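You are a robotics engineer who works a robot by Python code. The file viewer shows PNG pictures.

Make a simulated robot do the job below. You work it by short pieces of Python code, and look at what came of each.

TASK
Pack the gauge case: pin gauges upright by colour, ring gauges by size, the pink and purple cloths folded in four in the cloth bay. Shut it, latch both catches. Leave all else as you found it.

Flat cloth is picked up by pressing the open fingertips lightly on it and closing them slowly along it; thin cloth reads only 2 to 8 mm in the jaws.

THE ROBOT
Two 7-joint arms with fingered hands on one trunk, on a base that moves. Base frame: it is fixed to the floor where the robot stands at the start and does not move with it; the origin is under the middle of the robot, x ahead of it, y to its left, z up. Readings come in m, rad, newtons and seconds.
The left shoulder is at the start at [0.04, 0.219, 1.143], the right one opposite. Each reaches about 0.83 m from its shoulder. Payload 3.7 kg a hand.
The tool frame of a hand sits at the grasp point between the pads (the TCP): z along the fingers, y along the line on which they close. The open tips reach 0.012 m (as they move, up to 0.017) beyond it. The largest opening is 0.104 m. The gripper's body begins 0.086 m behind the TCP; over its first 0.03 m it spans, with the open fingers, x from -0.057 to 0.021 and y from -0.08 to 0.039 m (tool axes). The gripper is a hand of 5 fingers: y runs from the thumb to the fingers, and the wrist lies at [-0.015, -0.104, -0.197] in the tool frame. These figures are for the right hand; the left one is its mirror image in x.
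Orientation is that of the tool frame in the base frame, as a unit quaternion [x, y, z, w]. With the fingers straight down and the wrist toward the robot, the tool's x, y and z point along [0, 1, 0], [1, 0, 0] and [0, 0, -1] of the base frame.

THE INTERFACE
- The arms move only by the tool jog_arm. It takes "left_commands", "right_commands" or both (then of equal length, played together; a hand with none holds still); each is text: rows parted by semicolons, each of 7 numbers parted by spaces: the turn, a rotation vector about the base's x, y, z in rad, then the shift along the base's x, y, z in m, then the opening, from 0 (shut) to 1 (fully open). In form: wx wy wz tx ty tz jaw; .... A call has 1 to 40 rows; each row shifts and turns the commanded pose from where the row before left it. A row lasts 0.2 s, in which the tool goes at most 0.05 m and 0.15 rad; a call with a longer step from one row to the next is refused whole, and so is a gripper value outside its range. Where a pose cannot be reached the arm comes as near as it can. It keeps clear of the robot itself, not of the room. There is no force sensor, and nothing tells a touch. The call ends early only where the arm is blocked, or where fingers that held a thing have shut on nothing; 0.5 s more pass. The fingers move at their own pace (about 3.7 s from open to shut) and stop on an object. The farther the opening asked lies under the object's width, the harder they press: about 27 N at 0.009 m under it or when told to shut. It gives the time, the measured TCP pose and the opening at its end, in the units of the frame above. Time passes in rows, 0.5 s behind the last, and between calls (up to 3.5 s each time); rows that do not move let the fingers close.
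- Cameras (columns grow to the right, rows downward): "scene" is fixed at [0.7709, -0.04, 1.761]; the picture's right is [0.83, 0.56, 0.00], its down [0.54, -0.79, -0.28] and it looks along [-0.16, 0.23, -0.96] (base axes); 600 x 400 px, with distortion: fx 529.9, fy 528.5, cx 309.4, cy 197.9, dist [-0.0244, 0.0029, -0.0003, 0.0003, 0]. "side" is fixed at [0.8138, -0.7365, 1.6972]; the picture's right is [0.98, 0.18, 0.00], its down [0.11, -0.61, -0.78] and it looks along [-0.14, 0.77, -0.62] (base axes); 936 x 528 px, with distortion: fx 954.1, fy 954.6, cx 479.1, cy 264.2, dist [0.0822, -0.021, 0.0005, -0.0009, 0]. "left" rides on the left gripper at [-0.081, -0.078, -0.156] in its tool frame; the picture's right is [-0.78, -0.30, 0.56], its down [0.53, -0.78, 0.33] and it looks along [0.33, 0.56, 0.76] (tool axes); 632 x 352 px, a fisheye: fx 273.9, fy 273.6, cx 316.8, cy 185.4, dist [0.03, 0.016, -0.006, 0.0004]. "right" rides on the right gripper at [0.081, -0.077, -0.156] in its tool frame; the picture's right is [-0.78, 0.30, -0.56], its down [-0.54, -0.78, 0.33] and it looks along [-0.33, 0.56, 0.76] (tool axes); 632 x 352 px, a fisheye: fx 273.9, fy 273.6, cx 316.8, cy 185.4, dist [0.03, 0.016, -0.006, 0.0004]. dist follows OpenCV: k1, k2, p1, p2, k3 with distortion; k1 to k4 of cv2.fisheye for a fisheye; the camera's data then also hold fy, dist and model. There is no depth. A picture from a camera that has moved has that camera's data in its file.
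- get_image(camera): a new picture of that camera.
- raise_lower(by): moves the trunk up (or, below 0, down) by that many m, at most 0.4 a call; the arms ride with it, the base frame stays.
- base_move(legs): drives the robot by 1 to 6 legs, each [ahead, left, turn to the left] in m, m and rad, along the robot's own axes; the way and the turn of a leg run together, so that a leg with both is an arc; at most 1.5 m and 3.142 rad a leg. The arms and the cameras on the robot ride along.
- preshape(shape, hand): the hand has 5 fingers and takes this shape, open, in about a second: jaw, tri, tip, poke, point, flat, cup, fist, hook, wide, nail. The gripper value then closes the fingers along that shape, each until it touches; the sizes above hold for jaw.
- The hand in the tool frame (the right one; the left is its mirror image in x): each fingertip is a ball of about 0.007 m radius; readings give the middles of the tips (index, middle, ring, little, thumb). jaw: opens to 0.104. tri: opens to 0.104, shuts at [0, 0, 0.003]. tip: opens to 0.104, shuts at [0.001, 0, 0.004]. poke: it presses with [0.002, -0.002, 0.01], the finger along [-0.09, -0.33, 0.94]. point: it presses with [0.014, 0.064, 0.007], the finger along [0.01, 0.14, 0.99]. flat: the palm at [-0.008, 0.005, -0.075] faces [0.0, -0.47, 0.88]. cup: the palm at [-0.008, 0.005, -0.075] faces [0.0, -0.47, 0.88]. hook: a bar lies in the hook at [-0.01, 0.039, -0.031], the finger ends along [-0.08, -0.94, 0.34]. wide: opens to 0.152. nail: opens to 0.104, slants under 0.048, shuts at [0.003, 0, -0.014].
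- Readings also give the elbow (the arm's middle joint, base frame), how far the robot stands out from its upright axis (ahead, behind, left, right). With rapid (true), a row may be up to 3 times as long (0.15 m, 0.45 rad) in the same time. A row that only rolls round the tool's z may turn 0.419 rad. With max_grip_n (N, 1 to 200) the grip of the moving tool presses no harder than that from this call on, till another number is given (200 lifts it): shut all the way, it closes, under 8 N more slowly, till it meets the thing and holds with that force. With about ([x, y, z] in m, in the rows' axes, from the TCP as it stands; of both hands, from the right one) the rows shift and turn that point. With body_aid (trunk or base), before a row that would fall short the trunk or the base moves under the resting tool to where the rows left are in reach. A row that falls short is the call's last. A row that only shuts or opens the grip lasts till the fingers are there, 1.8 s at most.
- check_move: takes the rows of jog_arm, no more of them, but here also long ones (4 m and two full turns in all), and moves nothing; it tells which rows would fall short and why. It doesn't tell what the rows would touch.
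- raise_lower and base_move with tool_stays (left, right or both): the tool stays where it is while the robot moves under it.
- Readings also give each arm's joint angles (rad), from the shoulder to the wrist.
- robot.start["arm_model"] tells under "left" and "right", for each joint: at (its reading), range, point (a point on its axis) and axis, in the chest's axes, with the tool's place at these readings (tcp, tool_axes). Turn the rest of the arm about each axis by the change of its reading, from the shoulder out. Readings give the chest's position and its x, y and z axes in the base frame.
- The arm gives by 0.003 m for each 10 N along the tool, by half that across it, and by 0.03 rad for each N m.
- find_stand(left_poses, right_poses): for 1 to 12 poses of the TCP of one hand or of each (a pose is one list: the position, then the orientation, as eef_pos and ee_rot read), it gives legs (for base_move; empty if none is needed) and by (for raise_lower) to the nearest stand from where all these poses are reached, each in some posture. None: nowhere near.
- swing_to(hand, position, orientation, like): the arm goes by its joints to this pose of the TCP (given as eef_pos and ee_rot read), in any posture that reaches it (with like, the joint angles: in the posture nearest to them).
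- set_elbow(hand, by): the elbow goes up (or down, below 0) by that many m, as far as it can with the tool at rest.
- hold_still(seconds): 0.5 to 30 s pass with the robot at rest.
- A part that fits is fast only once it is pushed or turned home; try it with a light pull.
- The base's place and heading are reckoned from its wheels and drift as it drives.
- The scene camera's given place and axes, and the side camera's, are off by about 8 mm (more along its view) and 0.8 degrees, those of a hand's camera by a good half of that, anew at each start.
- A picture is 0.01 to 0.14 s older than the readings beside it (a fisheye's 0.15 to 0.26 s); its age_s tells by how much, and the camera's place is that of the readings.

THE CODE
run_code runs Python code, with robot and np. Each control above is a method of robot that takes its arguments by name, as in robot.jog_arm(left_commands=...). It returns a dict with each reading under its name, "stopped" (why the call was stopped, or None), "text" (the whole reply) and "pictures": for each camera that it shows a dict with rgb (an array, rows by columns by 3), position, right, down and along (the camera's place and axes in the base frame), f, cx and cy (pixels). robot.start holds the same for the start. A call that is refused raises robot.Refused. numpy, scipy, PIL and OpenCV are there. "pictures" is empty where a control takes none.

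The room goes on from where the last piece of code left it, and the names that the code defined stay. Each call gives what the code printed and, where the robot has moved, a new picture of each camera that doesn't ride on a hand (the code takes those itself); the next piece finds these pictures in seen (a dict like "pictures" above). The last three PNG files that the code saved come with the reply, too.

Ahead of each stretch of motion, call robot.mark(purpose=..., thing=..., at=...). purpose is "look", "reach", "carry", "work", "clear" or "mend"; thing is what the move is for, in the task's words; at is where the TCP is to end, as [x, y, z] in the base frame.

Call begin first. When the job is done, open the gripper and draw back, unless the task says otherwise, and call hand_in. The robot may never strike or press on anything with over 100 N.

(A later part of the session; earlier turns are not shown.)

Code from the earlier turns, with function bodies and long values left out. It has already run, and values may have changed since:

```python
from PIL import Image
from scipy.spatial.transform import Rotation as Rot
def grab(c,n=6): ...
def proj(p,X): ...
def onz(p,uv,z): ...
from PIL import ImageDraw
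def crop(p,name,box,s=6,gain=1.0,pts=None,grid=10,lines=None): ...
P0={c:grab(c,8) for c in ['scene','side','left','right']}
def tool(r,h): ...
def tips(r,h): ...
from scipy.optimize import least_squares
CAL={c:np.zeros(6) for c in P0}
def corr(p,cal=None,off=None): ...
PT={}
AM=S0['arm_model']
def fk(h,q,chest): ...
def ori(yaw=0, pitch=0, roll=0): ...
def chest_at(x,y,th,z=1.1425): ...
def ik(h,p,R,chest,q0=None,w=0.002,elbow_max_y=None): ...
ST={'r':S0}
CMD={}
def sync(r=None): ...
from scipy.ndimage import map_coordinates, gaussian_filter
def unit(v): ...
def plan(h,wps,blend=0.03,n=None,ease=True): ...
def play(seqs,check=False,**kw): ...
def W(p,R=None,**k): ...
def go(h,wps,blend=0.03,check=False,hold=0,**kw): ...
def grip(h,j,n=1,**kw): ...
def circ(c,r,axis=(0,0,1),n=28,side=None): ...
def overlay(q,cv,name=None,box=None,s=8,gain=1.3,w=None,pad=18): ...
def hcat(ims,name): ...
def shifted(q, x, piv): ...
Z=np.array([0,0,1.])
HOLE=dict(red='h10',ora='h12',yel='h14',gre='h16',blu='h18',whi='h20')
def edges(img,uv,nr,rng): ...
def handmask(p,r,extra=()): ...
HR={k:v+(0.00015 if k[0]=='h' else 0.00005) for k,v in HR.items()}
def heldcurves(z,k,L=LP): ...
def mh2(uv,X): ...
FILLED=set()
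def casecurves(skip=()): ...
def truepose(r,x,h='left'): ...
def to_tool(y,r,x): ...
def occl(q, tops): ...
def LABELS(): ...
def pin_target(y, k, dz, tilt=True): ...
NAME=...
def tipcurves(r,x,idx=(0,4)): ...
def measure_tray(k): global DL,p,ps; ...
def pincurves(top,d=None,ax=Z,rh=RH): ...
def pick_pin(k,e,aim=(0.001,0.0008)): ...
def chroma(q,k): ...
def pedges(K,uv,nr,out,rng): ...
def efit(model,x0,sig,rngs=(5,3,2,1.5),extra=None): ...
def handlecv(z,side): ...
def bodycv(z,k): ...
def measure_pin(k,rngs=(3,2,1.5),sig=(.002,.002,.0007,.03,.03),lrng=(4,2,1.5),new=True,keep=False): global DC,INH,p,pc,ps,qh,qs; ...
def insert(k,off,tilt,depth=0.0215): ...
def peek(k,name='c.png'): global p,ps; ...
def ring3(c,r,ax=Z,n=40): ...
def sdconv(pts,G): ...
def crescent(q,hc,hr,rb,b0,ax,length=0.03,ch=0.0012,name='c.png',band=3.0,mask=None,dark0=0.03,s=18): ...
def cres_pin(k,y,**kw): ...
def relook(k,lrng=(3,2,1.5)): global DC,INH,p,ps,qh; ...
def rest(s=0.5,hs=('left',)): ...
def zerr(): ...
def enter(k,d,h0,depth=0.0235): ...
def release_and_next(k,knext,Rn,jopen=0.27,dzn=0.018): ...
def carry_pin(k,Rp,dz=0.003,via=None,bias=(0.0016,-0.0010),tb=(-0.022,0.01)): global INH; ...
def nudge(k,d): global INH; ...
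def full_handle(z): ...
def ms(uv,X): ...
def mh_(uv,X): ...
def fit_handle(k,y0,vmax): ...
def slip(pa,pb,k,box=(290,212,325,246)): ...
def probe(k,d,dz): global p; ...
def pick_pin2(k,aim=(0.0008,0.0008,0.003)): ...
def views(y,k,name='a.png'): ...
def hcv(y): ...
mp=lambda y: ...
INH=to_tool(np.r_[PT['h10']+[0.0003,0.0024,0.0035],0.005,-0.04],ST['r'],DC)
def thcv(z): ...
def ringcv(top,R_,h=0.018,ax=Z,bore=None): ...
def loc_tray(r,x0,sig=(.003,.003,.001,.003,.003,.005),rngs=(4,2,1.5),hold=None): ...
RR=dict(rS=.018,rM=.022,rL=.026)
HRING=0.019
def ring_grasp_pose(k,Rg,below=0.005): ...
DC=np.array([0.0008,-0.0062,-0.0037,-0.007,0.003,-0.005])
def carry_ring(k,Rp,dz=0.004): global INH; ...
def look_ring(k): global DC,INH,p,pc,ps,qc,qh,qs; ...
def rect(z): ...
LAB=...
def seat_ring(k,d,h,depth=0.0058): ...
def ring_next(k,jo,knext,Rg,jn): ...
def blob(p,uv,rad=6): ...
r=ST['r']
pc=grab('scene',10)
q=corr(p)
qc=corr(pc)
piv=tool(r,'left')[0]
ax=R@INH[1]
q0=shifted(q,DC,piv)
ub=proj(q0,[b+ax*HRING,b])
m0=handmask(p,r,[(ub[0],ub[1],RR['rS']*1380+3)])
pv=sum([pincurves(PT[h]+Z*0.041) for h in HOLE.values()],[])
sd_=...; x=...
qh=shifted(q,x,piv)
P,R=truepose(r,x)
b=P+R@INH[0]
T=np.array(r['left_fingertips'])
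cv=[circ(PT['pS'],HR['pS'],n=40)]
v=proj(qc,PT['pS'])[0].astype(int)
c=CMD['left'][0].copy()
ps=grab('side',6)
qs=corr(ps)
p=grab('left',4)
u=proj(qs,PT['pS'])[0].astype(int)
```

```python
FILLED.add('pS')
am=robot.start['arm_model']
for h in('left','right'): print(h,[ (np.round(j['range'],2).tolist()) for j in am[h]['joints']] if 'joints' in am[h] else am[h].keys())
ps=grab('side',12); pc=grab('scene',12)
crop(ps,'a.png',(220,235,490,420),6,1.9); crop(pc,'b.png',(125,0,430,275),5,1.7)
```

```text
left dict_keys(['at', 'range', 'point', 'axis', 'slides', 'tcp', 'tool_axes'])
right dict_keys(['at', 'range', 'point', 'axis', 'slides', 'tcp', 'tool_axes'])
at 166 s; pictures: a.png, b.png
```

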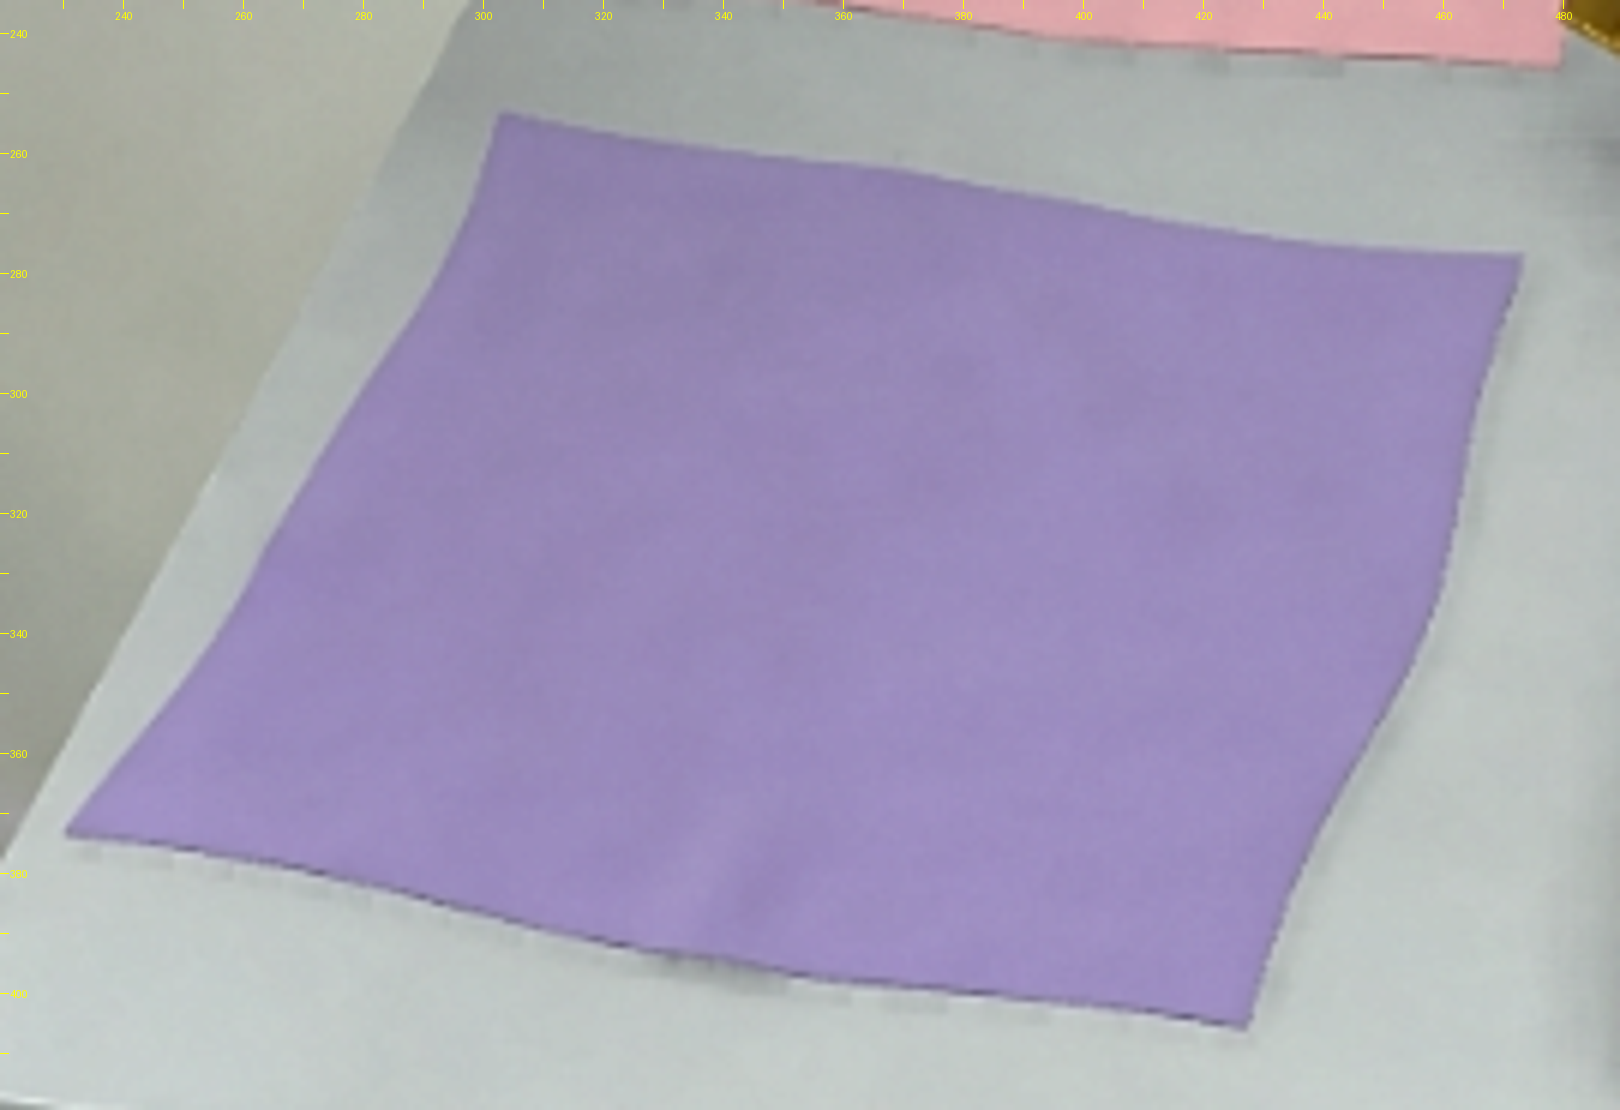

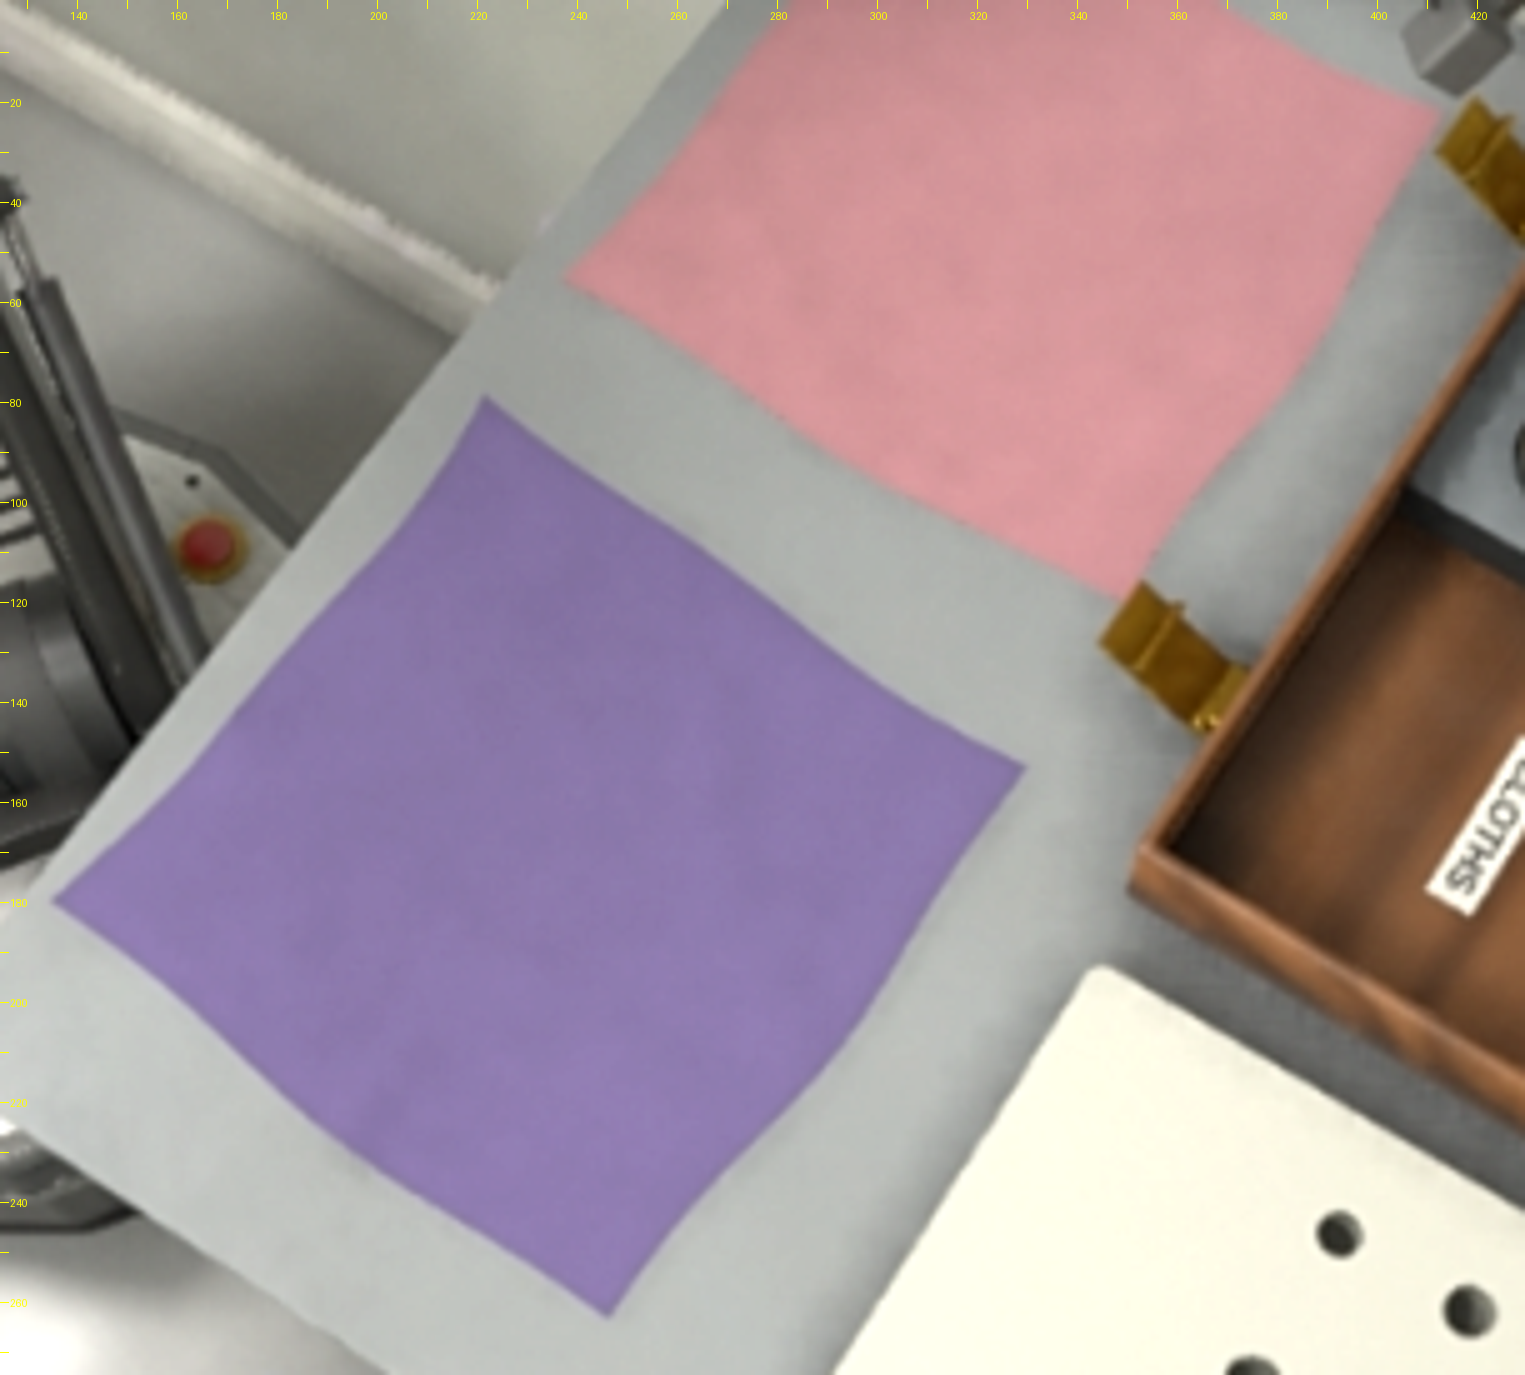

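```python
np.set_printoptions(suppress=True,precision=4,linewidth=160)
for h in('left','right'): print(h,np.round(AM[h]['range'],2).tolist(),'\n at',np.round(AM[h]['at'],2),'\n pts',np.round(AM[h]['point'],3).tolist(),'\n ax',np.round(AM[h]['axis'],2).tolist())
print(robot.start['left_elbow'],robot.start['right_elbow'],robot.start['left_eef_pos'],robot.start['left_ee_rot'])
def ikz(h,p,R,chest,ez,q0=None):
    rg=np.array(AM[h]['range']); q0=np.array(AM[h]['at'] if q0 is None else q0)
    def f(q):
        P,Q,J=fk(h,q,chest); return np.r_[P-p,0.2*Rot.from_matrix(Q@R.T).as_rotvec(),0.02*(J[3][2]-ez),1e-4*(q-q0)]
    s=least_squares(f,np.clip(q0,rg[:,0]+.051,rg[:,1]-.051),bounds=(rg[:,0]+.05,rg[:,1]-.05)); P,Q,J=fk(h,s.x,chest)
    return s.x,np.linalg.norm(P-p)+0.2*np.linalg.norm(Rot.from_matrix(Q@R.T).as_rotvec()),J
ch=chest_at(-0.11,0.11,20)
for nm,h,P_,R_ in(('piL','left',[0.472,0.576,0.866],ori(0,0,5)),('piR','right',[0.48,0.388,0.866],ori(0,0,15)),('puL','left',[0.484,0.262,0.866],ori(0,0,-5)),('puR','right',[0.478,0.07,0.866],ori(0,0,5)),('piLend','left',[0.39,0.53,0.88],ori(0,25,5)),('puLend','left',[0.39,0.25,0.88],ori(0,25,-5)),('puRend','right',[0.39,0.06,0.88],ori(0,25,5))):
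    print(nm)
    q_,e_,J=ik(h,np.array(P_),R_,ch); print('   nat',q_.round(2),round(e_,4),J[3].round(3))
    for ez in(0.9,1.0,1.2,1.3):
        q2,e_,J=ikz(h,np.array(P_),R_,ch,ez,q_); print('  ',ez,q2.round(2),round(e_,4),J[3].round(3))
```

```text
left [[-1.15, 2.97], [-0.4, 2.57], [-2.57, 2.57], [0.03, 2.51], [-2.86, 2.86], [-2.01, 2.01], [-3.0, 3.0]] 
 at [ 1.09  0.86 -0.58  1.81  0.95 -1.7   0.56] 
 pts [[0.037, 0.15, 0.001], [0.037, 0.218, 0.001], [0.092, 0.291, -0.028], [0.235, 0.452, -0.084], [0.306, 0.416, -0.03], [0.425, 0.311, 0.09], [0.458, 0.311, 0.046]] 
 ax [[0.0, -1.0, -0.0], [0.46, -0.0, 0.89], [-0.58, -0.76, 0.3], [0.31, -0.54, -0.78], [-0.6, 0.53, -0.6], [-0.42, -0.85, -0.32], [-0.6, -0.0, 0.8]]
right [[-1.15, 2.97], [-0.4, 2.57], [-2.57, 2.57], [0.03, 2.51], [-2.86, 2.86], [-2.01, 2.01], [-3.0, 3.0]] 
 at [ 1.43  0.67 -1.05  1.97 -2.12  1.77 -2.06] 
 pts [[0.037, -0.151, 0.001], [0.037, -0.22, 0.001], [0.111, -0.279, -0.01], [0.295, -0.404, -0.024], [0.337, -0.329, 0.017], [0.387, -0.157, 0.103], [0.42, -0.157, 0.059]] 
 ax [[0.0, -1.0, -0.0], [-0.13, 0.0, -0.99], [0.77, -0.62, -0.11], [-0.19, -0.39, 0.9], [0.25, 0.87, 0.43], [-0.71, 0.47, -0.53], [0.6, 0.0, -0.8]]
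[0.2379, 0.453, 1.0579] [0.297, -0.4041, 1.1171] [0.5337, 0.2978, 1.0314] [0.707, 0.707, -0.002, -0.004]
piL
   nat [ 1.16  0.37 -0.78  0.8   0.86 -1.06 -0.16] 0.0001 [0.08  0.52  1.037]
   0.9 [ 1.05  0.08  0.04  0.8   0.21 -1.23 -0.48] 0.0001 [0.108 0.451 1.003]
   1.0 [ 1.05  0.12 -0.04  0.79  0.28 -1.22 -0.44] 0.0 [0.104 0.459 1.004]
   1.2 [ 1.74  0.33 -2.52  0.79  2.44 -0.47 -0.23] 0.0 [0.103 0.517 1.178]
   1.3 [ 1.74  0.33 -2.52  0.8   2.44 -0.47 -0.23] 0.0001 [0.103 0.517 1.178]
piR
   nat [ 1.25 -0.03 -1.29  0.95 -2.58  1.23 -1.68] 0.0001 [0.274 0.047 1.048]
   0.9 [ 1.12 -0.09 -1.02  0.95 -2.81  1.29 -1.82] 0.0001 [0.256 0.057 1.017]
   1.0 [ 1.12 -0.09 -1.02  0.95 -2.81  1.29 -1.82] 0.0 [0.256 0.057 1.017]
   1.2 [ 1.8  -0.22 -2.52  0.95 -1.52  0.66 -1.33] 0.0 [0.256 0.097 1.197]
   1.3 [ 1.8  -0.22 -2.52  0.95 -1.52  0.66 -1.33] 0.0001 [0.256 0.097 1.197]
puL
   nat [ 1.07  0.03 -0.96  1.13  0.61 -1.21  0.55] 0.0 [0.121 0.419 1.003]
   0.9 [ 0.83 -0.31 -0.28  1.13  0.03 -1.36  0.1 ] 0.0 [0.106 0.312 0.956]
   1.0 [ 1.06  0.02 -0.94  1.13  0.59 -1.22  0.53] 0.0 [0.12  0.416 1.   ]
   1.2 [ 1.79 -0.02 -2.31  1.13  1.6  -0.5   1.  ] 0.0 [0.151 0.415 1.199]
   1.3 [ 1.87 -0.11 -2.52  1.13  1.85 -0.37  0.95] 0.0 [0.153 0.387 1.222]
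puR
   nat [ 1.05  0.87 -1.16  1.84 -2.48  1.38 -1.84] 0.0 [ 0.262 -0.233  1.042]
   0.9 [ 0.6   0.53 -0.45  1.84 -2.81  1.63 -2.29] 0.0 [ 0.215 -0.167  0.924]
   1.0 [ 0.86  0.79 -0.89  1.84 -2.57  1.48 -1.97] 0.0 [ 0.249 -0.221  1.   ]
   1.2 [ 1.87  0.79 -2.25  1.84 -2.24  0.96 -1.39] 0.0 [ 0.288 -0.206  1.2  ]
   1.3 [ 2.03  0.65 -2.52  1.84 -2.2   0.8  -1.23] 0.0 [ 0.287 -0.174  1.245]
piLend
   nat [ 0.65  0.76 -0.67  1.7   0.57 -0.76  0.36] 0.0 [-0.073  0.579  0.964]
   0.9 [ 0.48  0.47 -0.26  1.7   0.54 -0.95 -0.02] 0.0 [-0.058  0.511  0.9  ]
   1.0 [ 0.8   0.86 -0.91  1.7   0.54 -0.68  0.56] 0.0 [-0.072  0.601  1.   ]
   1.2 [ 1.87  0.76 -2.46  1.7  -0.13 -0.47  2.07] 0.0 [-0.003  0.605  1.199]
   1.3 [ 1.9   0.73 -2.52  1.7  -0.17 -0.47  2.15] 0.0 [0.002 0.6   1.207]
puLend
   nat [ 0.69  0.31 -0.99  1.9   0.08 -1.13  0.85] 0.0001 [0.014 0.474 0.913]
   0.9 [ 0.63  0.27 -0.91  1.9   0.06 -1.14  0.77] 0.0 [0.008 0.459 0.9  ]
   1.0 [ 1.05  0.44 -1.41  1.9   0.14 -1.09  1.28] 0.0 [0.052 0.527 1.   ]
   1.2 [ 1.79  0.23 -2.29  1.9   0.17 -0.96  2.2 ] 0.0 [0.119 0.488 1.2  ]
   1.3 [ 1.97  0.04 -2.52  1.9   0.15 -0.91  2.54] 0.0 [0.131 0.432 1.251]
puRend
   nat [ 1.92  0.62 -2.52  2.34 -2.81  1.53 -0.68] 0.0132 [ 0.299 -0.161  1.218]
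   0.9 [ 1.92  0.62 -2.52  2.34 -2.81  1.53 -0.68] 0.0132 [ 0.299 -0.161  1.218]
   1.0 [ 1.92  0.62 -2.52  2.34 -2.81  1.53 -0.68] 0.0132 [ 0.299 -0.161  1.218]
   1.2 [ 1.92  0.62 -2.52  2.34 -2.81  1.53 -0.68] 0.0132 [ 0.299 -0.161  1.218]
   1.3 [ 1.92  0.62 -2.52  2.34 -2.81  1.53 -0.68] 0.0132 [ 0.299 -0.161  1.218]
at 166 s; pictures: none, as the robot has not moved
```

```python
def sh(h,b): 
    c,Rm=chest_at(*b); return c+Rm@np.array([0.037,0.219 if h=='left' else -0.219,0])
def wristp(h,p,R):
    # joint-6 point in the tool frame, from the model at the start posture
    m=AM[h]; T=np.array(m['tool_axes']).T; return p+R@(T.T@(np.array(m['point'][5])-np.array(m['tcp'])))
def emax(p,R,b,h='left'):
    s=sh(h,b); w=wristp(h,np.array(p),R); d=np.linalg.norm(w-s); u=(w-s)/d; a=(0.318**2-0.294**2+d*d)/(2*d); o=np.sqrt(max(0.318**2-a*a,0))
    return round(d,3),round(s[1]+a*u[1]+o*np.sqrt(1-u[1]**2),3)
def leg_to(x,y,th):
    x0,y0,t0=ST['r']['robot x, y, heading']; dt=np.radians(th)-t0; d=Rot.from_euler('z',-t0).as_matrix()[:2,:2]@np.array([x-x0,y-y0])
    V=np.eye(2) if abs(dt)<1e-4 else np.array([[np.sin(dt),-(1-np.cos(dt))],[1-np.cos(dt),np.sin(dt)]])/dt
    return [*np.linalg.solve(V,d).round(4).tolist(),round(float(dt),4)]
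B0=(-0.0317,0.1395,np.degrees(-0.587)); B1=(-0.13,0.11,18)
c=CMD['left'][0].copy()
wl=[W(c+Z*0.065+[0,-0.005,0],v=0.02,b=0.025),W([0.69,0.34,1.0],ori(-8,0,4),v=0.045,b=0.08),W([0.51,0.27,0.99],ori(-10,0,0),v=0.045)]
sl=plan('left',wl)
print([emax(p_,R_,B0) for p_,R_,j in sl]); print(len(sl))
for s_ in np.linspace(0,1,6): print(emax(sl[-1][0],sl[-1][1],tuple(np.array(B0)*(1-s_)+s_*np.array(B1))),end=' ')
def rebase(p,R,Ba,Bb):
    ca,Ra=chest_at(*Ba); cb,Rb=chest_at(*Bb); return cb+Rb@Ra.T@(np.array(p)-ca),Rb@Ra.T@R
pr,Rr=rebase([0.46,0.045,0.99],ori(6),B1,B0); print(pr,leg_to(*B1))
sr=plan('right',[W(pr,Rr,v=0.03,j=0.43)],n=len(sl))
play({'left':sl,'right':sr},check=True)
print(ik('right',pr,Rr,chest_at(*B0)))
```

```text
[(np.float64(0.575), np.float64(0.546)), (np.float64(0.573), np.float64(0.547)), (np.float64(0.572), np.float64(0.548)), (np.float64(0.564), np.float64(0.55)), (np.float64(0.545), np.float64(0.554)), (np.float64(0.526), np.float64(0.554)), (np.float64(0.51), np.float64(0.551)), (np.float64(0.496), np.float64(0.546)), (np.float64(0.482), np.float64(0.539)), (np.float64(0.461), np.float64(0.537)), (np.float64(0.429), np.float64(0.543)), (np.float64(0.39), np.float64(0.553)), (np.float64(0.351), np.float64(0.562)), (np.float64(0.311), np.float64(0.568)), (np.float64(0.293), np.float64(0.57))]
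15
(np.float64(0.293), np.float64(0.57)) (np.float64(0.344), np.float64(0.563)) (np.float64(0.399), np.float64(0.547)) (np.float64(0.457), np.float64(0.522)) (np.float64(0.516), np.float64(0.484)) (np.float64(0.575), np.float64(0.421)) [ 0.2836 -0.3634  0.99  ] [-0.0966, -0.0441, 0.9012]
check: every row is in reach
left fingertips at the last pose, as now bent (base frame): [[0.539, 0.256, 0.988], [0.538, 0.274, 0.988], [0.505, 0.296, 1.048], [0.506, 0.308, 1.054], [0.478, 0.275, 0.989]]
right fingertips at the last pose, as now bent (base frame): [[0.327, -0.401, 0.988], [0.316, -0.414, 0.987], [0.303, -0.426, 0.991], [0.291, -0.435, 1.01], [0.241, -0.321, 0.989]]
(array([ 1.3074,  0.8562, -1.0774,  1.8429, -2.2406,  1.5885, -2.1062]), np.float64(1.0484368896761122e-05), [array([-0.0844, -0.0072,  1.1431]), array([-0.1223, -0.0642,  1.1431]), array([-0.1119, -0.1574,  1.1269]), array([-0.0687, -0.3737,  1.095 ]), array([ 0.0222, -0.3625,  1.1233]), array([ 0.1997, -0.2993,  1.1873]), array([ 0.2229, -0.3229,  1.1434])])
at 166 s; pictures: scene, side
```

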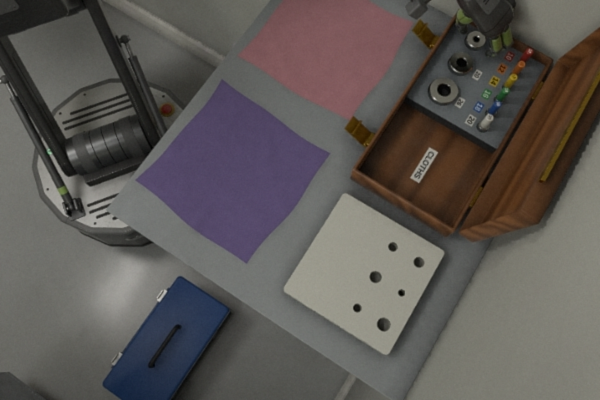

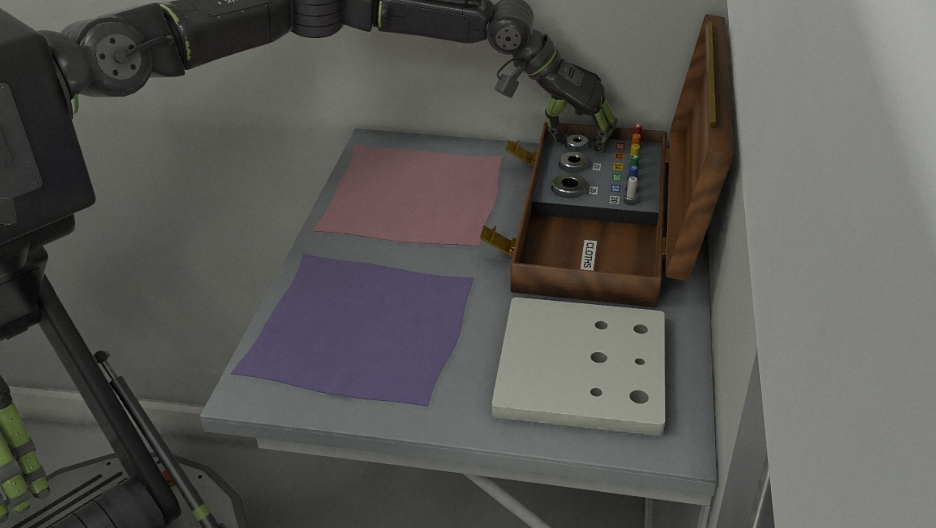

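```python
wl=[W(c+Z*0.065+[0,-0.005,0],v=0.02,b=0.025),W([0.68,0.32,1.0],ori(-8,0,4),v=0.045,b=0.08),W([0.52,0.262,0.99],ori(-10,0,0),v=0.045)]
sl=plan('left',wl); print(max(emax(p_,R_,B0)[1] for p_,R_,j in sl))
sr=plan('right',[W(pr,Rr,v=0.03,j=0.43)],n=len(sl))
robot.mark(purpose='reach',thing='purple cloth',at=[0.484,0.267,0.867])
r=play({'left':sl,'right':sr})
print(r['left_elbow'])
if r['stopped'] is None and r['left_elbow'][1]<0.58:
    r=robot.base_move(legs=[leg_to(*B1)],tool_stays='left'); ST['r']=r; sync(); print(r['text'])
```

```text
0.563
t 170.3 stop None base [-0.0317, 0.1395, -0.587]
 left [0.5179 0.261  0.9929] w 0.0443 elbow [0.3011, 0.5631, 1.1809] err [-2.1 -1.   2.9] 0.007
 right [ 0.283  -0.3643  0.9906] w 0.0445 elbow [-0.0721, -0.3751, 1.096] err [-0.6 -0.9  0.6] 0.008
[0.3011, 0.5631, 1.1809]
time: 177.8
left_eef_pos: [0.5179, 0.2478, 0.9929]
left_ee_rot: [0.773, 0.634, -0.001, -0.001]
left_width: 0.0443
left_shape: tri
left_fingertips: [[-0.0086, 0.0288, 0.0041], [0.0093, 0.0295, 0.0043], [0.0245, -0.0065, -0.0556], [0.0371, -0.0081, -0.0623], [0.0001, -0.0297, 0.0029]]
left_joint angles: [1.386, -0.082, -0.853, 0.833, 0.761, -1.312, 0.22]
left_elbow: [0.1569, 0.3841, 1.098]
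right_eef_pos: [0.4571, 0.0289, 0.9905]
right_ee_rot: [0.677, 0.736, 0.004, 0.0]
right_width: 0.0445
right_shape: jaw
right_fingertips: [[0.0053, 0.0296, 0.0041], [-0.0108, 0.0307, 0.0041], [-0.0266, 0.0302, -0.0007], [-0.0412, 0.0324, -0.0129], [-0.0004, -0.0294, 0.0028]]
right_joint angles: [1.306, 0.885, -1.068, 1.881, -2.232, 1.59, -2.098]
right_elbow: [0.239, -0.2499, 1.0959]
trunk travel left (down, up): [-0.38, 0.092]
robot x, y, heading: [-0.1286, 0.1126, 0.288]
stands out: [0.72, 0.36, 0.28, 0.53]
chest position: [-0.1263, 0.1123, 1.1422]
chest axes: [[0.9582, 0.2862, -0.0027], [-0.2862, 0.9582, 0.0016], [0.003, -0.0008, 1.0]]
at 178 s; pictures: scene, side
```

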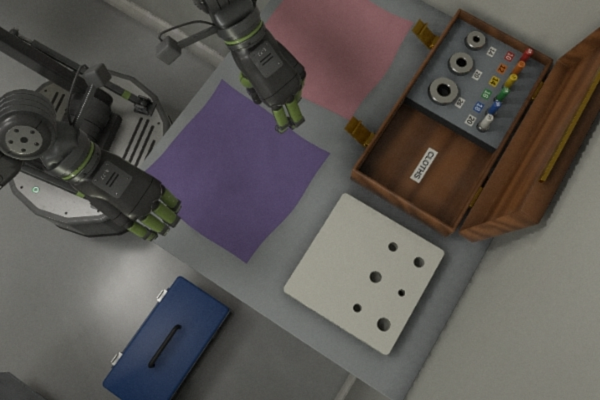

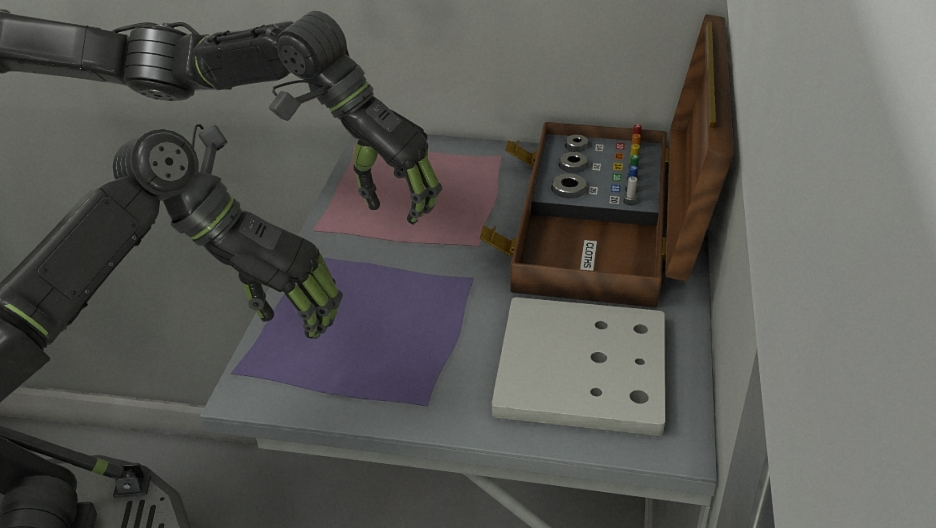

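```python
print({k:np.round(v,4) for k,v in CAL.items()})
ps=grab('side',8); pc=grab('scene',8); pl=grab('left',4); pr_=grab('right',4); qs=corr(ps); qc=corr(pc); r=ST['r']
ims=[]
for h in('left','right'):
    T=tips(r,h)
    for q_,s,w in((qs,8,48),(qc,10,38)):
        uv=proj(q_,T); u=uv[[0,1,4]].mean(0).astype(int); ims.append(crop(q_,None,(u[0]-w,u[1]-int(w*.8),u[0]+w,u[1]+int(w*.7)),s,1.8,pts=uv))
hcat(ims[:2],'a.png'); hcat(ims[2:],'b.png')
names=['puNL','puFL','puFR','puNR','piNL','piFL','piFR','piNR']
hcat([crop(corr(x_),None,(0,0,632,352),1.5,1.3,pts=proj(corr(x_),np.array([PT[n] for n in names]))) for x_ in(pl,pr_)],'c.png')
```

```text
{'scene': array([ 0.0004, -0.0155, -0.0031, -0.0015, -0.007 ,  0.0092]), 'side': array([-0.0071,  0.0082, -0.0061,  0.0036,  0.0028,  0.0081]), 'left': array([-0.0054,  0.0002,  0.002 , -0.0004, -0.0009, -0.    ]), 'right': array([ 0.0031, -0.0038,  0.0018,  0.0001,  0.0002,  0.0061])}
at 178 s; pictures: a.png, b.png, c.png
```

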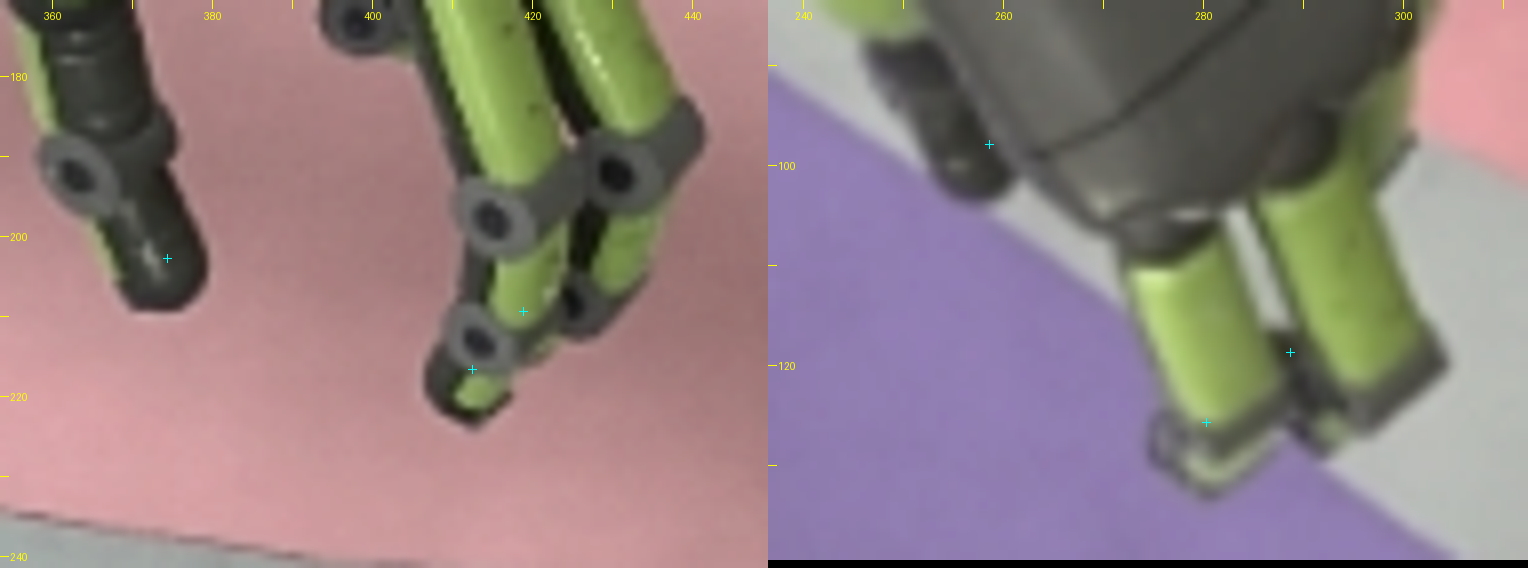

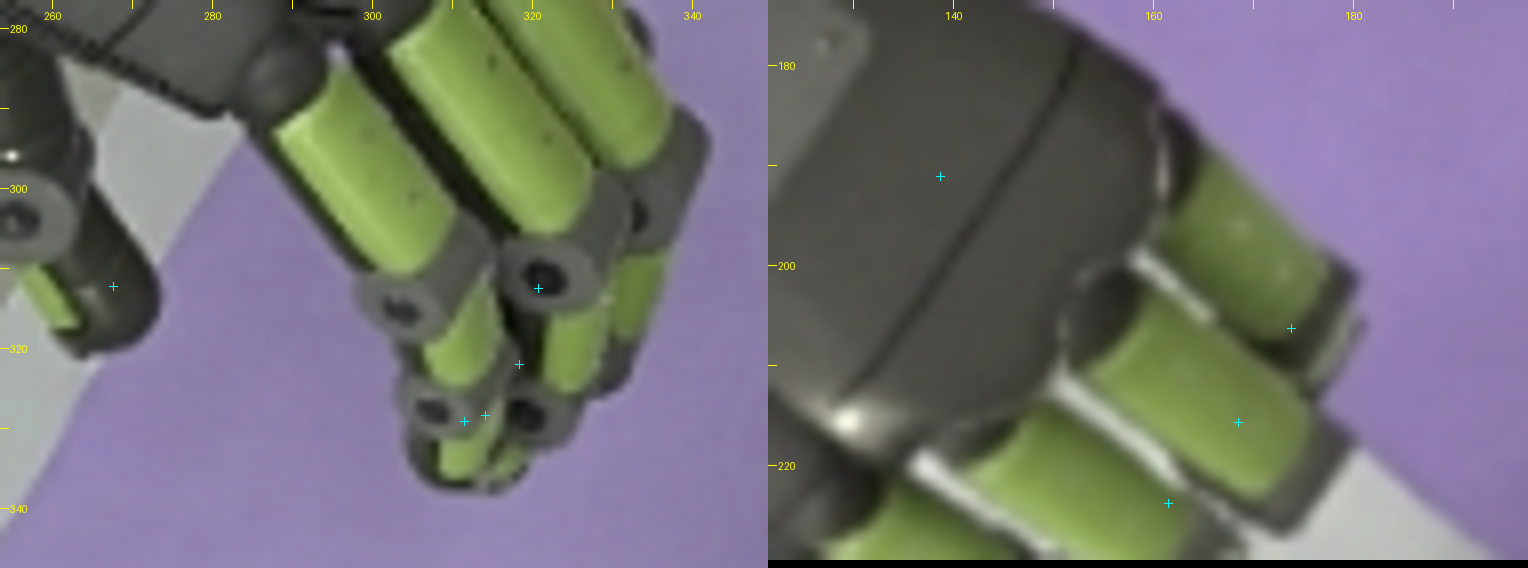

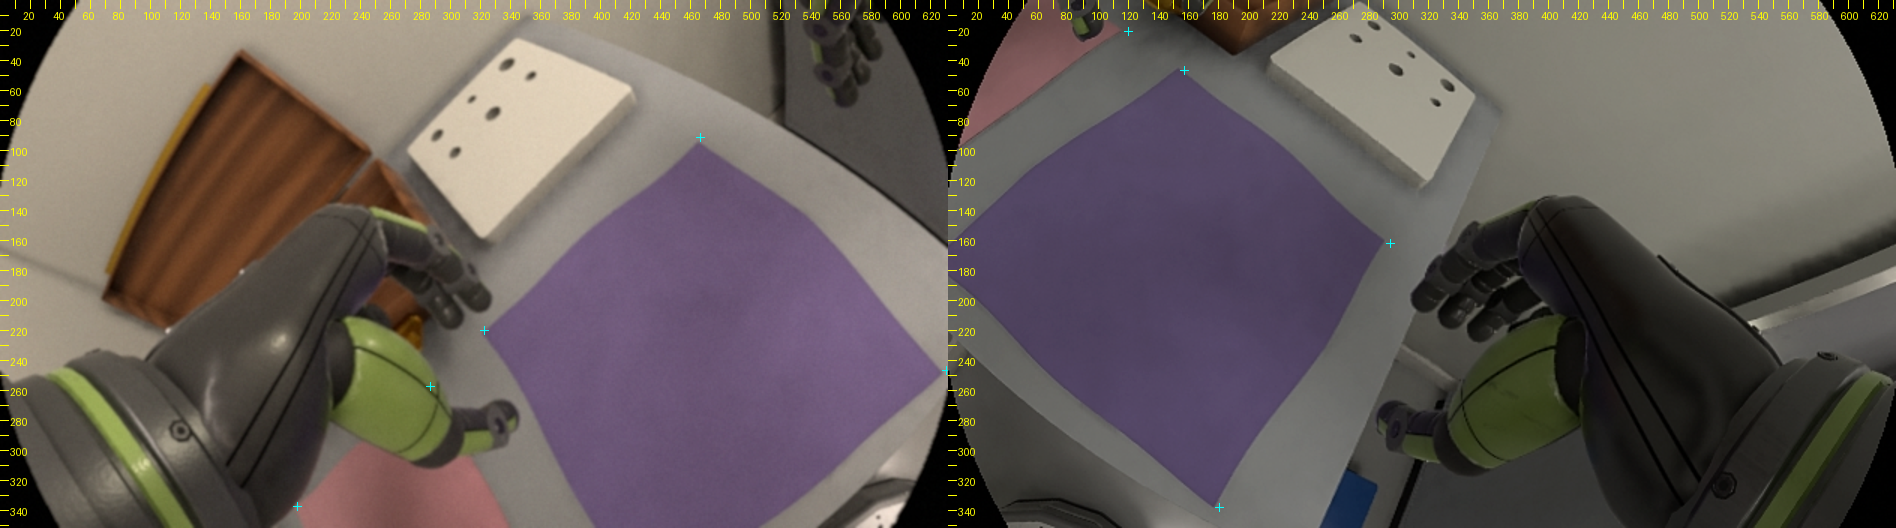

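```python
import cv2
from scipy.ndimage import map_coordinates
from scipy.spatial import cKDTree
ZT=0.8565
def topview(q,box,z=ZT+0.001,res=0.001,gain=1.6):
    x0,x1,y0,y1=box; xs=np.arange(x1,x0,-res); ys=np.arange(y1,y0,-res); X,Y=np.meshgrid(xs,ys,indexing='ij')
    uv=proj(q,np.c_[X.ravel(),Y.ravel(),np.full(X.size,z)])
    im=np.stack([map_coordinates(q['rgb'][:,:,k].astype(float),[uv[:,1],uv[:,0]],order=1) for k in range(3)],-1).reshape(*X.shape,3)
    return im,xs,ys
def topimg(q,box,z=ZT+0.001,res=0.0005,gain=1.6,pts=None,grid=0.05):
    im,xs,ys=topview(q,box,z,res); I=Image.fromarray(np.clip(im*gain,0,255).astype(np.uint8)); d=ImageDraw.Draw(I)
    for x in np.arange(np.ceil(box[0]/0.01)*0.01,box[1],0.01):
        v=(box[1]-x)/res; big=abs(x/grid-round(x/grid))<1e-6; d.line([(0,v),(14 if big else 5,v)],fill=(255,255,0))
        if big: d.text((16,v-5),'%.2f'%x,fill=(255,255,0))
    for y in np.arange(np.ceil(box[2]/0.01)*0.01,box[3],0.01):
        u=(box[3]-y)/res; big=abs(y/grid-round(y/grid))<1e-6; d.line([(u,0),(u,14 if big else 5)],fill=(255,255,0))
        if big: d.text((u-10,16),'%.2f'%y,fill=(255,255,0))
    if pts is not None:
        for P_ in pts:
            u,v=(box[3]-P_[1])/res,(box[1]-P_[0])/res; d.ellipse([u-1.5,v-1.5,u+1.5,v+1.5],fill=(0,255,255))
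    return I
def score(rgb,col):
    a=rgb.astype(float)+2; s=a.sum(-1)
    return (a[...,2]-a[...,1])/s/0.105 if col=='pu' else (a[...,0]-a[...,1])/s/0.12
def outline(q,col,box,z=ZT+0.001,thr=None):
    from scipy.ndimage import binary_dilation
    rgb=gaussian_filter(q['rgb'].astype(float),(0.5,0.5,0)); sc=score(rgb,col)
    oth=score(rgb,'pu' if col=='pi' else 'pi')
    m=(sc>0.5)&(sc>oth*0.9)
    cs,_=cv2.findContours(m.astype(np.uint8),cv2.RETR_LIST,cv2.CHAIN_APPROX_NONE)
    out=[]; br=rgb.mean(-1)
    gy,gx=np.gradient(gaussian_filter(m.astype(float),1.2))
    for c_ in cs:
        if len(c_)<60: continue
        uv=c_[:,0].astype(float); iu,iv=c_[:,0,0],c_[:,0,1]; n=-np.c_[gx[iv,iu],gy[iv,iu]]; n/=np.linalg.norm(n,axis=1)[:,None]+1e-9
        ts=np.linspace(-3,4,29); pts=uv[:,None]+n[:,None]*ts[None,:,None]
        v=map_coordinates(sc,[pts[...,1],pts[...,0]],order=1,mode='nearest'); b=map_coordinates(br,[pts[...,1],pts[...,0]],order=1,mode='nearest')
        f=(v-v[:,-1:])/(v[:,:1]-v[:,-1:]+1e-9); t=-3+np.clip(f,0,1).mean(1)*7
        ok=(b[:,-1]>0.9*b[:,0])&(abs(v[:,-1])<0.35)&(v[:,0]>0.6)&(iu>4)&(iv>4)&(iu<m.shape[1]-5)&(iv<m.shape[0]-5)
        out.append((uv+n*t[:,None])[ok])
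    uv=np.concatenate(out); X=onz(q,uv,z); k=(X[:,0]>box[0])&(X[:,0]<box[1])&(X[:,1]>box[2])&(X[:,1]<box[3])
    return X[k],uv[k]
BPU=(0.335,0.63,0.0,0.32); BPI=(0.335,0.63,0.33,0.64)
OUT={}
for col,bx in(('pu',BPU),('pi',BPI)):
    L=[outline(corr(x_),col,bx)[0] for x_ in(ps,P0['side'],pc,P0['scene'])]; OUT[col]=L; print(col,[len(l) for l in L])
hcat([topimg(qs,(0.32,0.66,-0.02,0.66),res=0.0007,pts=np.concatenate(OUT['pu'][:2]+OUT['pi'][:2])[::3]),topimg(qc,(0.32,0.66,-0.02,0.66),res=0.0007,gain=1.3,pts=np.concatenate(OUT['pu'][:2]+OUT['pi'][:2])[::3])],'a.png')
```

```text
pu [532, 432, 345, 430]
pi [258, 256, 220, 292]
at 178 s; pictures: a.png
```

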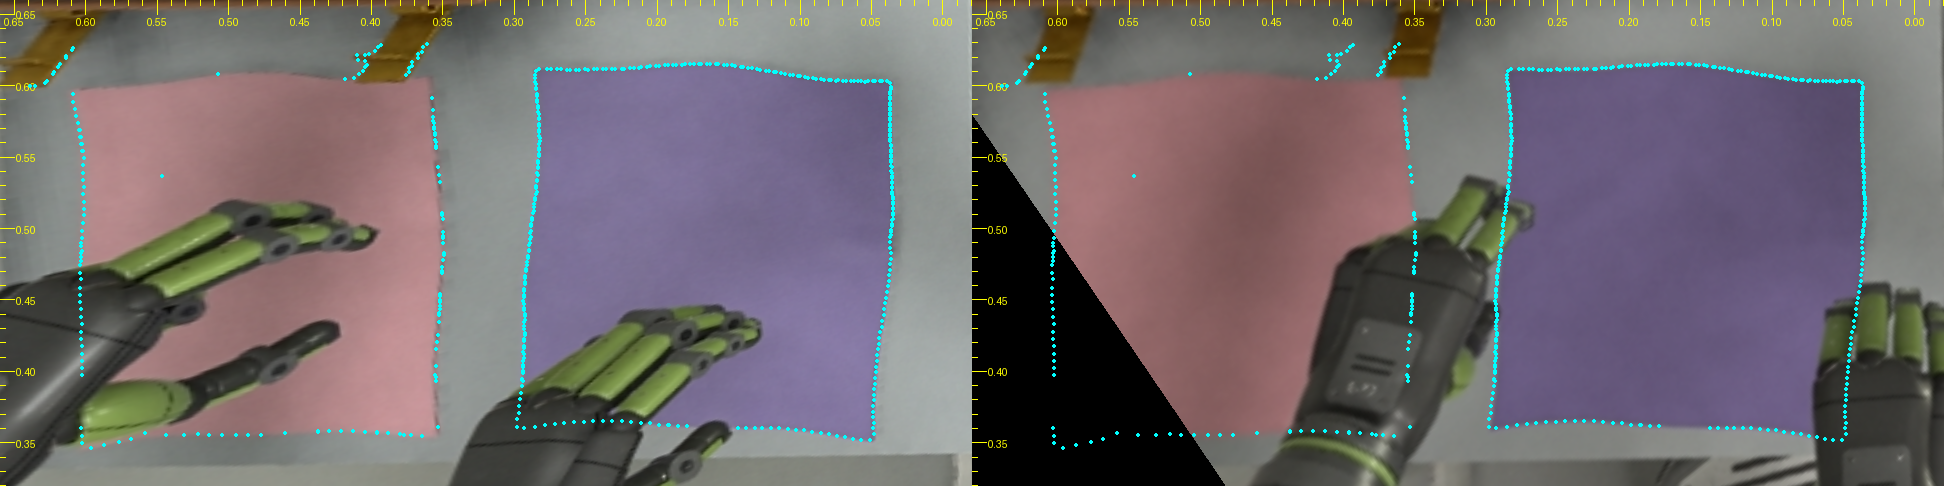

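```python
REF={c_:np.concatenate([o for o in OUT[c_]]) for c_ in OUT}
REF['pi']=REF['pi'][REF['pi'][:,0]<0.6115]
def tipc(r,h,x,idx=(0,4)):
    P,R=truepose(r,x,h); T=P+np.array(r[h+'_fingertips'])@R.T; out=[]
    for i in idx:
        def f(cam,c=T[i],rad=0.0068 if i<4 else 0.0075,i=i):
            a=unit(cam-c); dn=unit(-Z+a*a[2]); s=np.cross(a,dn); t=np.linspace(-0.9,0.9,9)+(-0.5 if i<4 else 0.4)
            return c+rad*(np.outer(np.cos(t),dn)+np.outer(np.sin(t),s)),np.outer(-np.sin(t),dn)+np.outer(np.cos(t),s)
        out.append(f)
    return out
def fit_outline(pic,r,h,col,box,x0=None,sig=(.005,.005,.003,.005,.005,.008),ref=None):
    q=corr(pic); piv=tool(r,h)[0]; x0=np.zeros(6) if x0 is None else x0; sig=np.array(sig); ref=REF[col] if ref is None else ref
    X,uv=outline(shifted(q,x0,piv),col,box); tr=cKDTree(ref[:,:2])
    k=(np.hypot(uv[:,0]-q['cx'],uv[:,1]-q['cy'])<290)&(tr.query(X[:,:2])[0]<0.012); uv=uv[k][::2]; x=x0.copy()
    for it in range(4):
        X=onz(shifted(q,x,piv),uv,ZT+0.001); _,ii=tr.query(X[:,:2],k=14); nb=ref[ii][:,:,:2]; m=nb.mean(1)
        n=np.array([np.linalg.svd(a-a.mean(0))[2][1] for a in nb])
        def f(z):
            e=((onz(shifted(q,x0+z*sig,piv),uv,ZT+0.001)[:,:2]-m)*n).sum(1)/0.0012
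            return np.r_[np.sign(e)*np.sqrt(np.log1p(e*e))*0.35,z]
        s=least_squares(f,(x-x0)/sig); x=x0+s.x*sig
    e=((onz(shifted(q,x,piv),uv,ZT+0.001)[:,:2]-m)*n).sum(1)
    print(h,'offset',(x*1000).round(1),'sd',(np.sqrt(np.diag(np.linalg.inv(s.jac.T@s.jac)))*sig*1000).round(1),'n',len(uv),'med',np.median(abs(e)).round(4)); return x
DH={'left':fit_outline(pl,r,'left','pu',BPU),'right':fit_outline(pr_,r,'right','pu',BPU)}
ims=[]
for h in DH:
    cv=tipc(r,h,DH[h],(0,4) if h=='left' else (3,4)); ims.append(overlay(qs,cv,None,None,9,1.8,pad=14))
hcat(ims,'a.png')
```

```text
left offset [-0.1 -3.1  1.4 -2.2 -0.1 -1.5] sd [1.  0.9 0.7 4.5 4.5 3.8] n 251 med 0.0002
right offset [ 1.6 -4.2 -0.4 -2.  -1.4 -6.5] sd [0.8 0.8 0.9 3.9 4.2 3.1] n 293 med 0.0002
at 178 s; pictures: a.png
```

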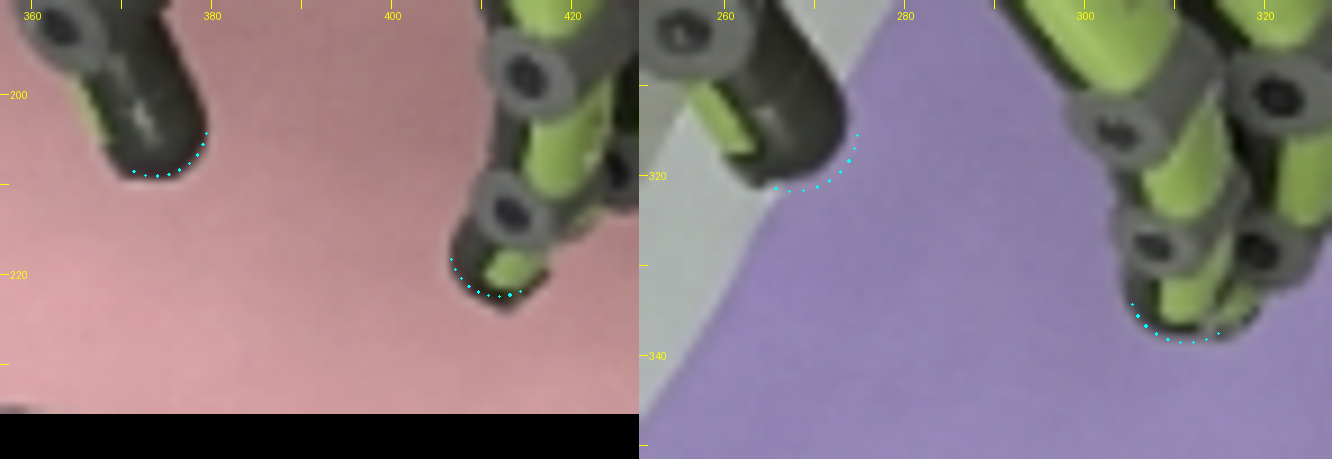

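```python
HS=('left','right')
def go2(wl,wr,blend=0.03,hold=0,check=False,**kw):
    n=max(len(plan('left',wl,blend)),len(plan('right',wr,blend)))
    s={'left':plan('left',wl,blend,n=n),'right':plan('right',wr,blend,n=n)}
    for h in s: s[h]+=[s[h][-1]]*hold
    return play(s,check,**kw)
def errs(): return {h:tool(ST['r'],h)[0]-CMD[h][0] for h in HS}
G={'left':(np.array([0.4875,0.263,0.876]),ori(-10,0.7,0)),'right':(np.array([0.480,0.062,0.876]),ori(6,0.7,0))}
WP={h:[W(G[h][0]-DH[h][:3]+Z*0.03,G[h][1],v=0.03,b=0.02,j=0.44),W(G[h][0]-DH[h][:3],v=0.015)] for h in HS}
t=go2(WP['left'],WP['right'],check=True)
if 'every row is in reach' in t:
    robot.mark(purpose='reach',thing='purple cloth',at=[0.4875,0.266,0.867])
    r=go2(WP['left'],WP['right'],hold=2)
    ps=grab('side',8); qs=corr(ps); pl=grab('left',4); pr_=grab('right',4)
    DH={'left':fit_outline(pl,r,'left','pu',BPU,DH['left']),'right':fit_outline(pr_,r,'right','pu',BPU,DH['right'])}
    for h in HS:
        P,R=truepose(r,DH[h],h); print(h,P,(P+np.array(r[h+'_fingertips'])@R.T)[[0,1,4]].round(4).tolist())
    hcat([crop(x_,None,(0,0,632,352),1.5,1.4) for x_ in(pl,pr_)],'c.png')
    hcat([overlay(qs,tipc(r,h,DH[h],(0,4) if h=='left' else (2,4)),None,None,9,1.8,pad=14) for h in HS],'a.png')
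```

```text
check: every row is in reach
left fingertips at the last pose, as now bent (base frame): [[0.514, 0.255, 0.87], [0.517, 0.273, 0.87], [0.484, 0.295, 0.93], [0.485, 0.307, 0.936], [0.457, 0.274, 0.87]]
right fingertips at the last pose, as now bent (base frame): [[0.507, 0.077, 0.873], [0.51, 0.06, 0.873], [0.511, 0.045, 0.877], [0.515, 0.03, 0.889], [0.449, 0.065, 0.873]]
t 180.5 stop None base [-0.1286, 0.1126, 0.288]
 left [0.4872 0.2686 0.8741] w 0.0456 elbow [0.124, 0.4362, 1.0279] err [-0.4  2.5 -0.5] 0.006
 right [0.4787 0.0687 0.8761] w 0.0453 elbow [0.2429, -0.2201, 1.0469] err [ 0.3  2.5 -0.3] 0.006
left offset [ 1.1 -3.   1.2 -2.  -1.5 -3.9] sd [0.7 0.6 0.7 3.9 4.3 5.1] n 212 med 0.0002
right offset [ 2.7 -5.1 -0.8 -3.  -3.1 -6.6] sd [0.8 0.6 0.6 3.9 4.3 5.5] n 217 med 0.0003
left [0.4883 0.2656 0.8753] [[0.516, 0.2516, 0.8716], [0.5194, 0.2694, 0.8717], [0.4584, 0.2713, 0.8714]]
right [0.4814 0.0636 0.8753] [[0.5104, 0.0716, 0.8717], [0.513, 0.0557, 0.8717], [0.4505, 0.0609, 0.8717]]
at 180 s; pictures: scene, side, c.png, a.png
```

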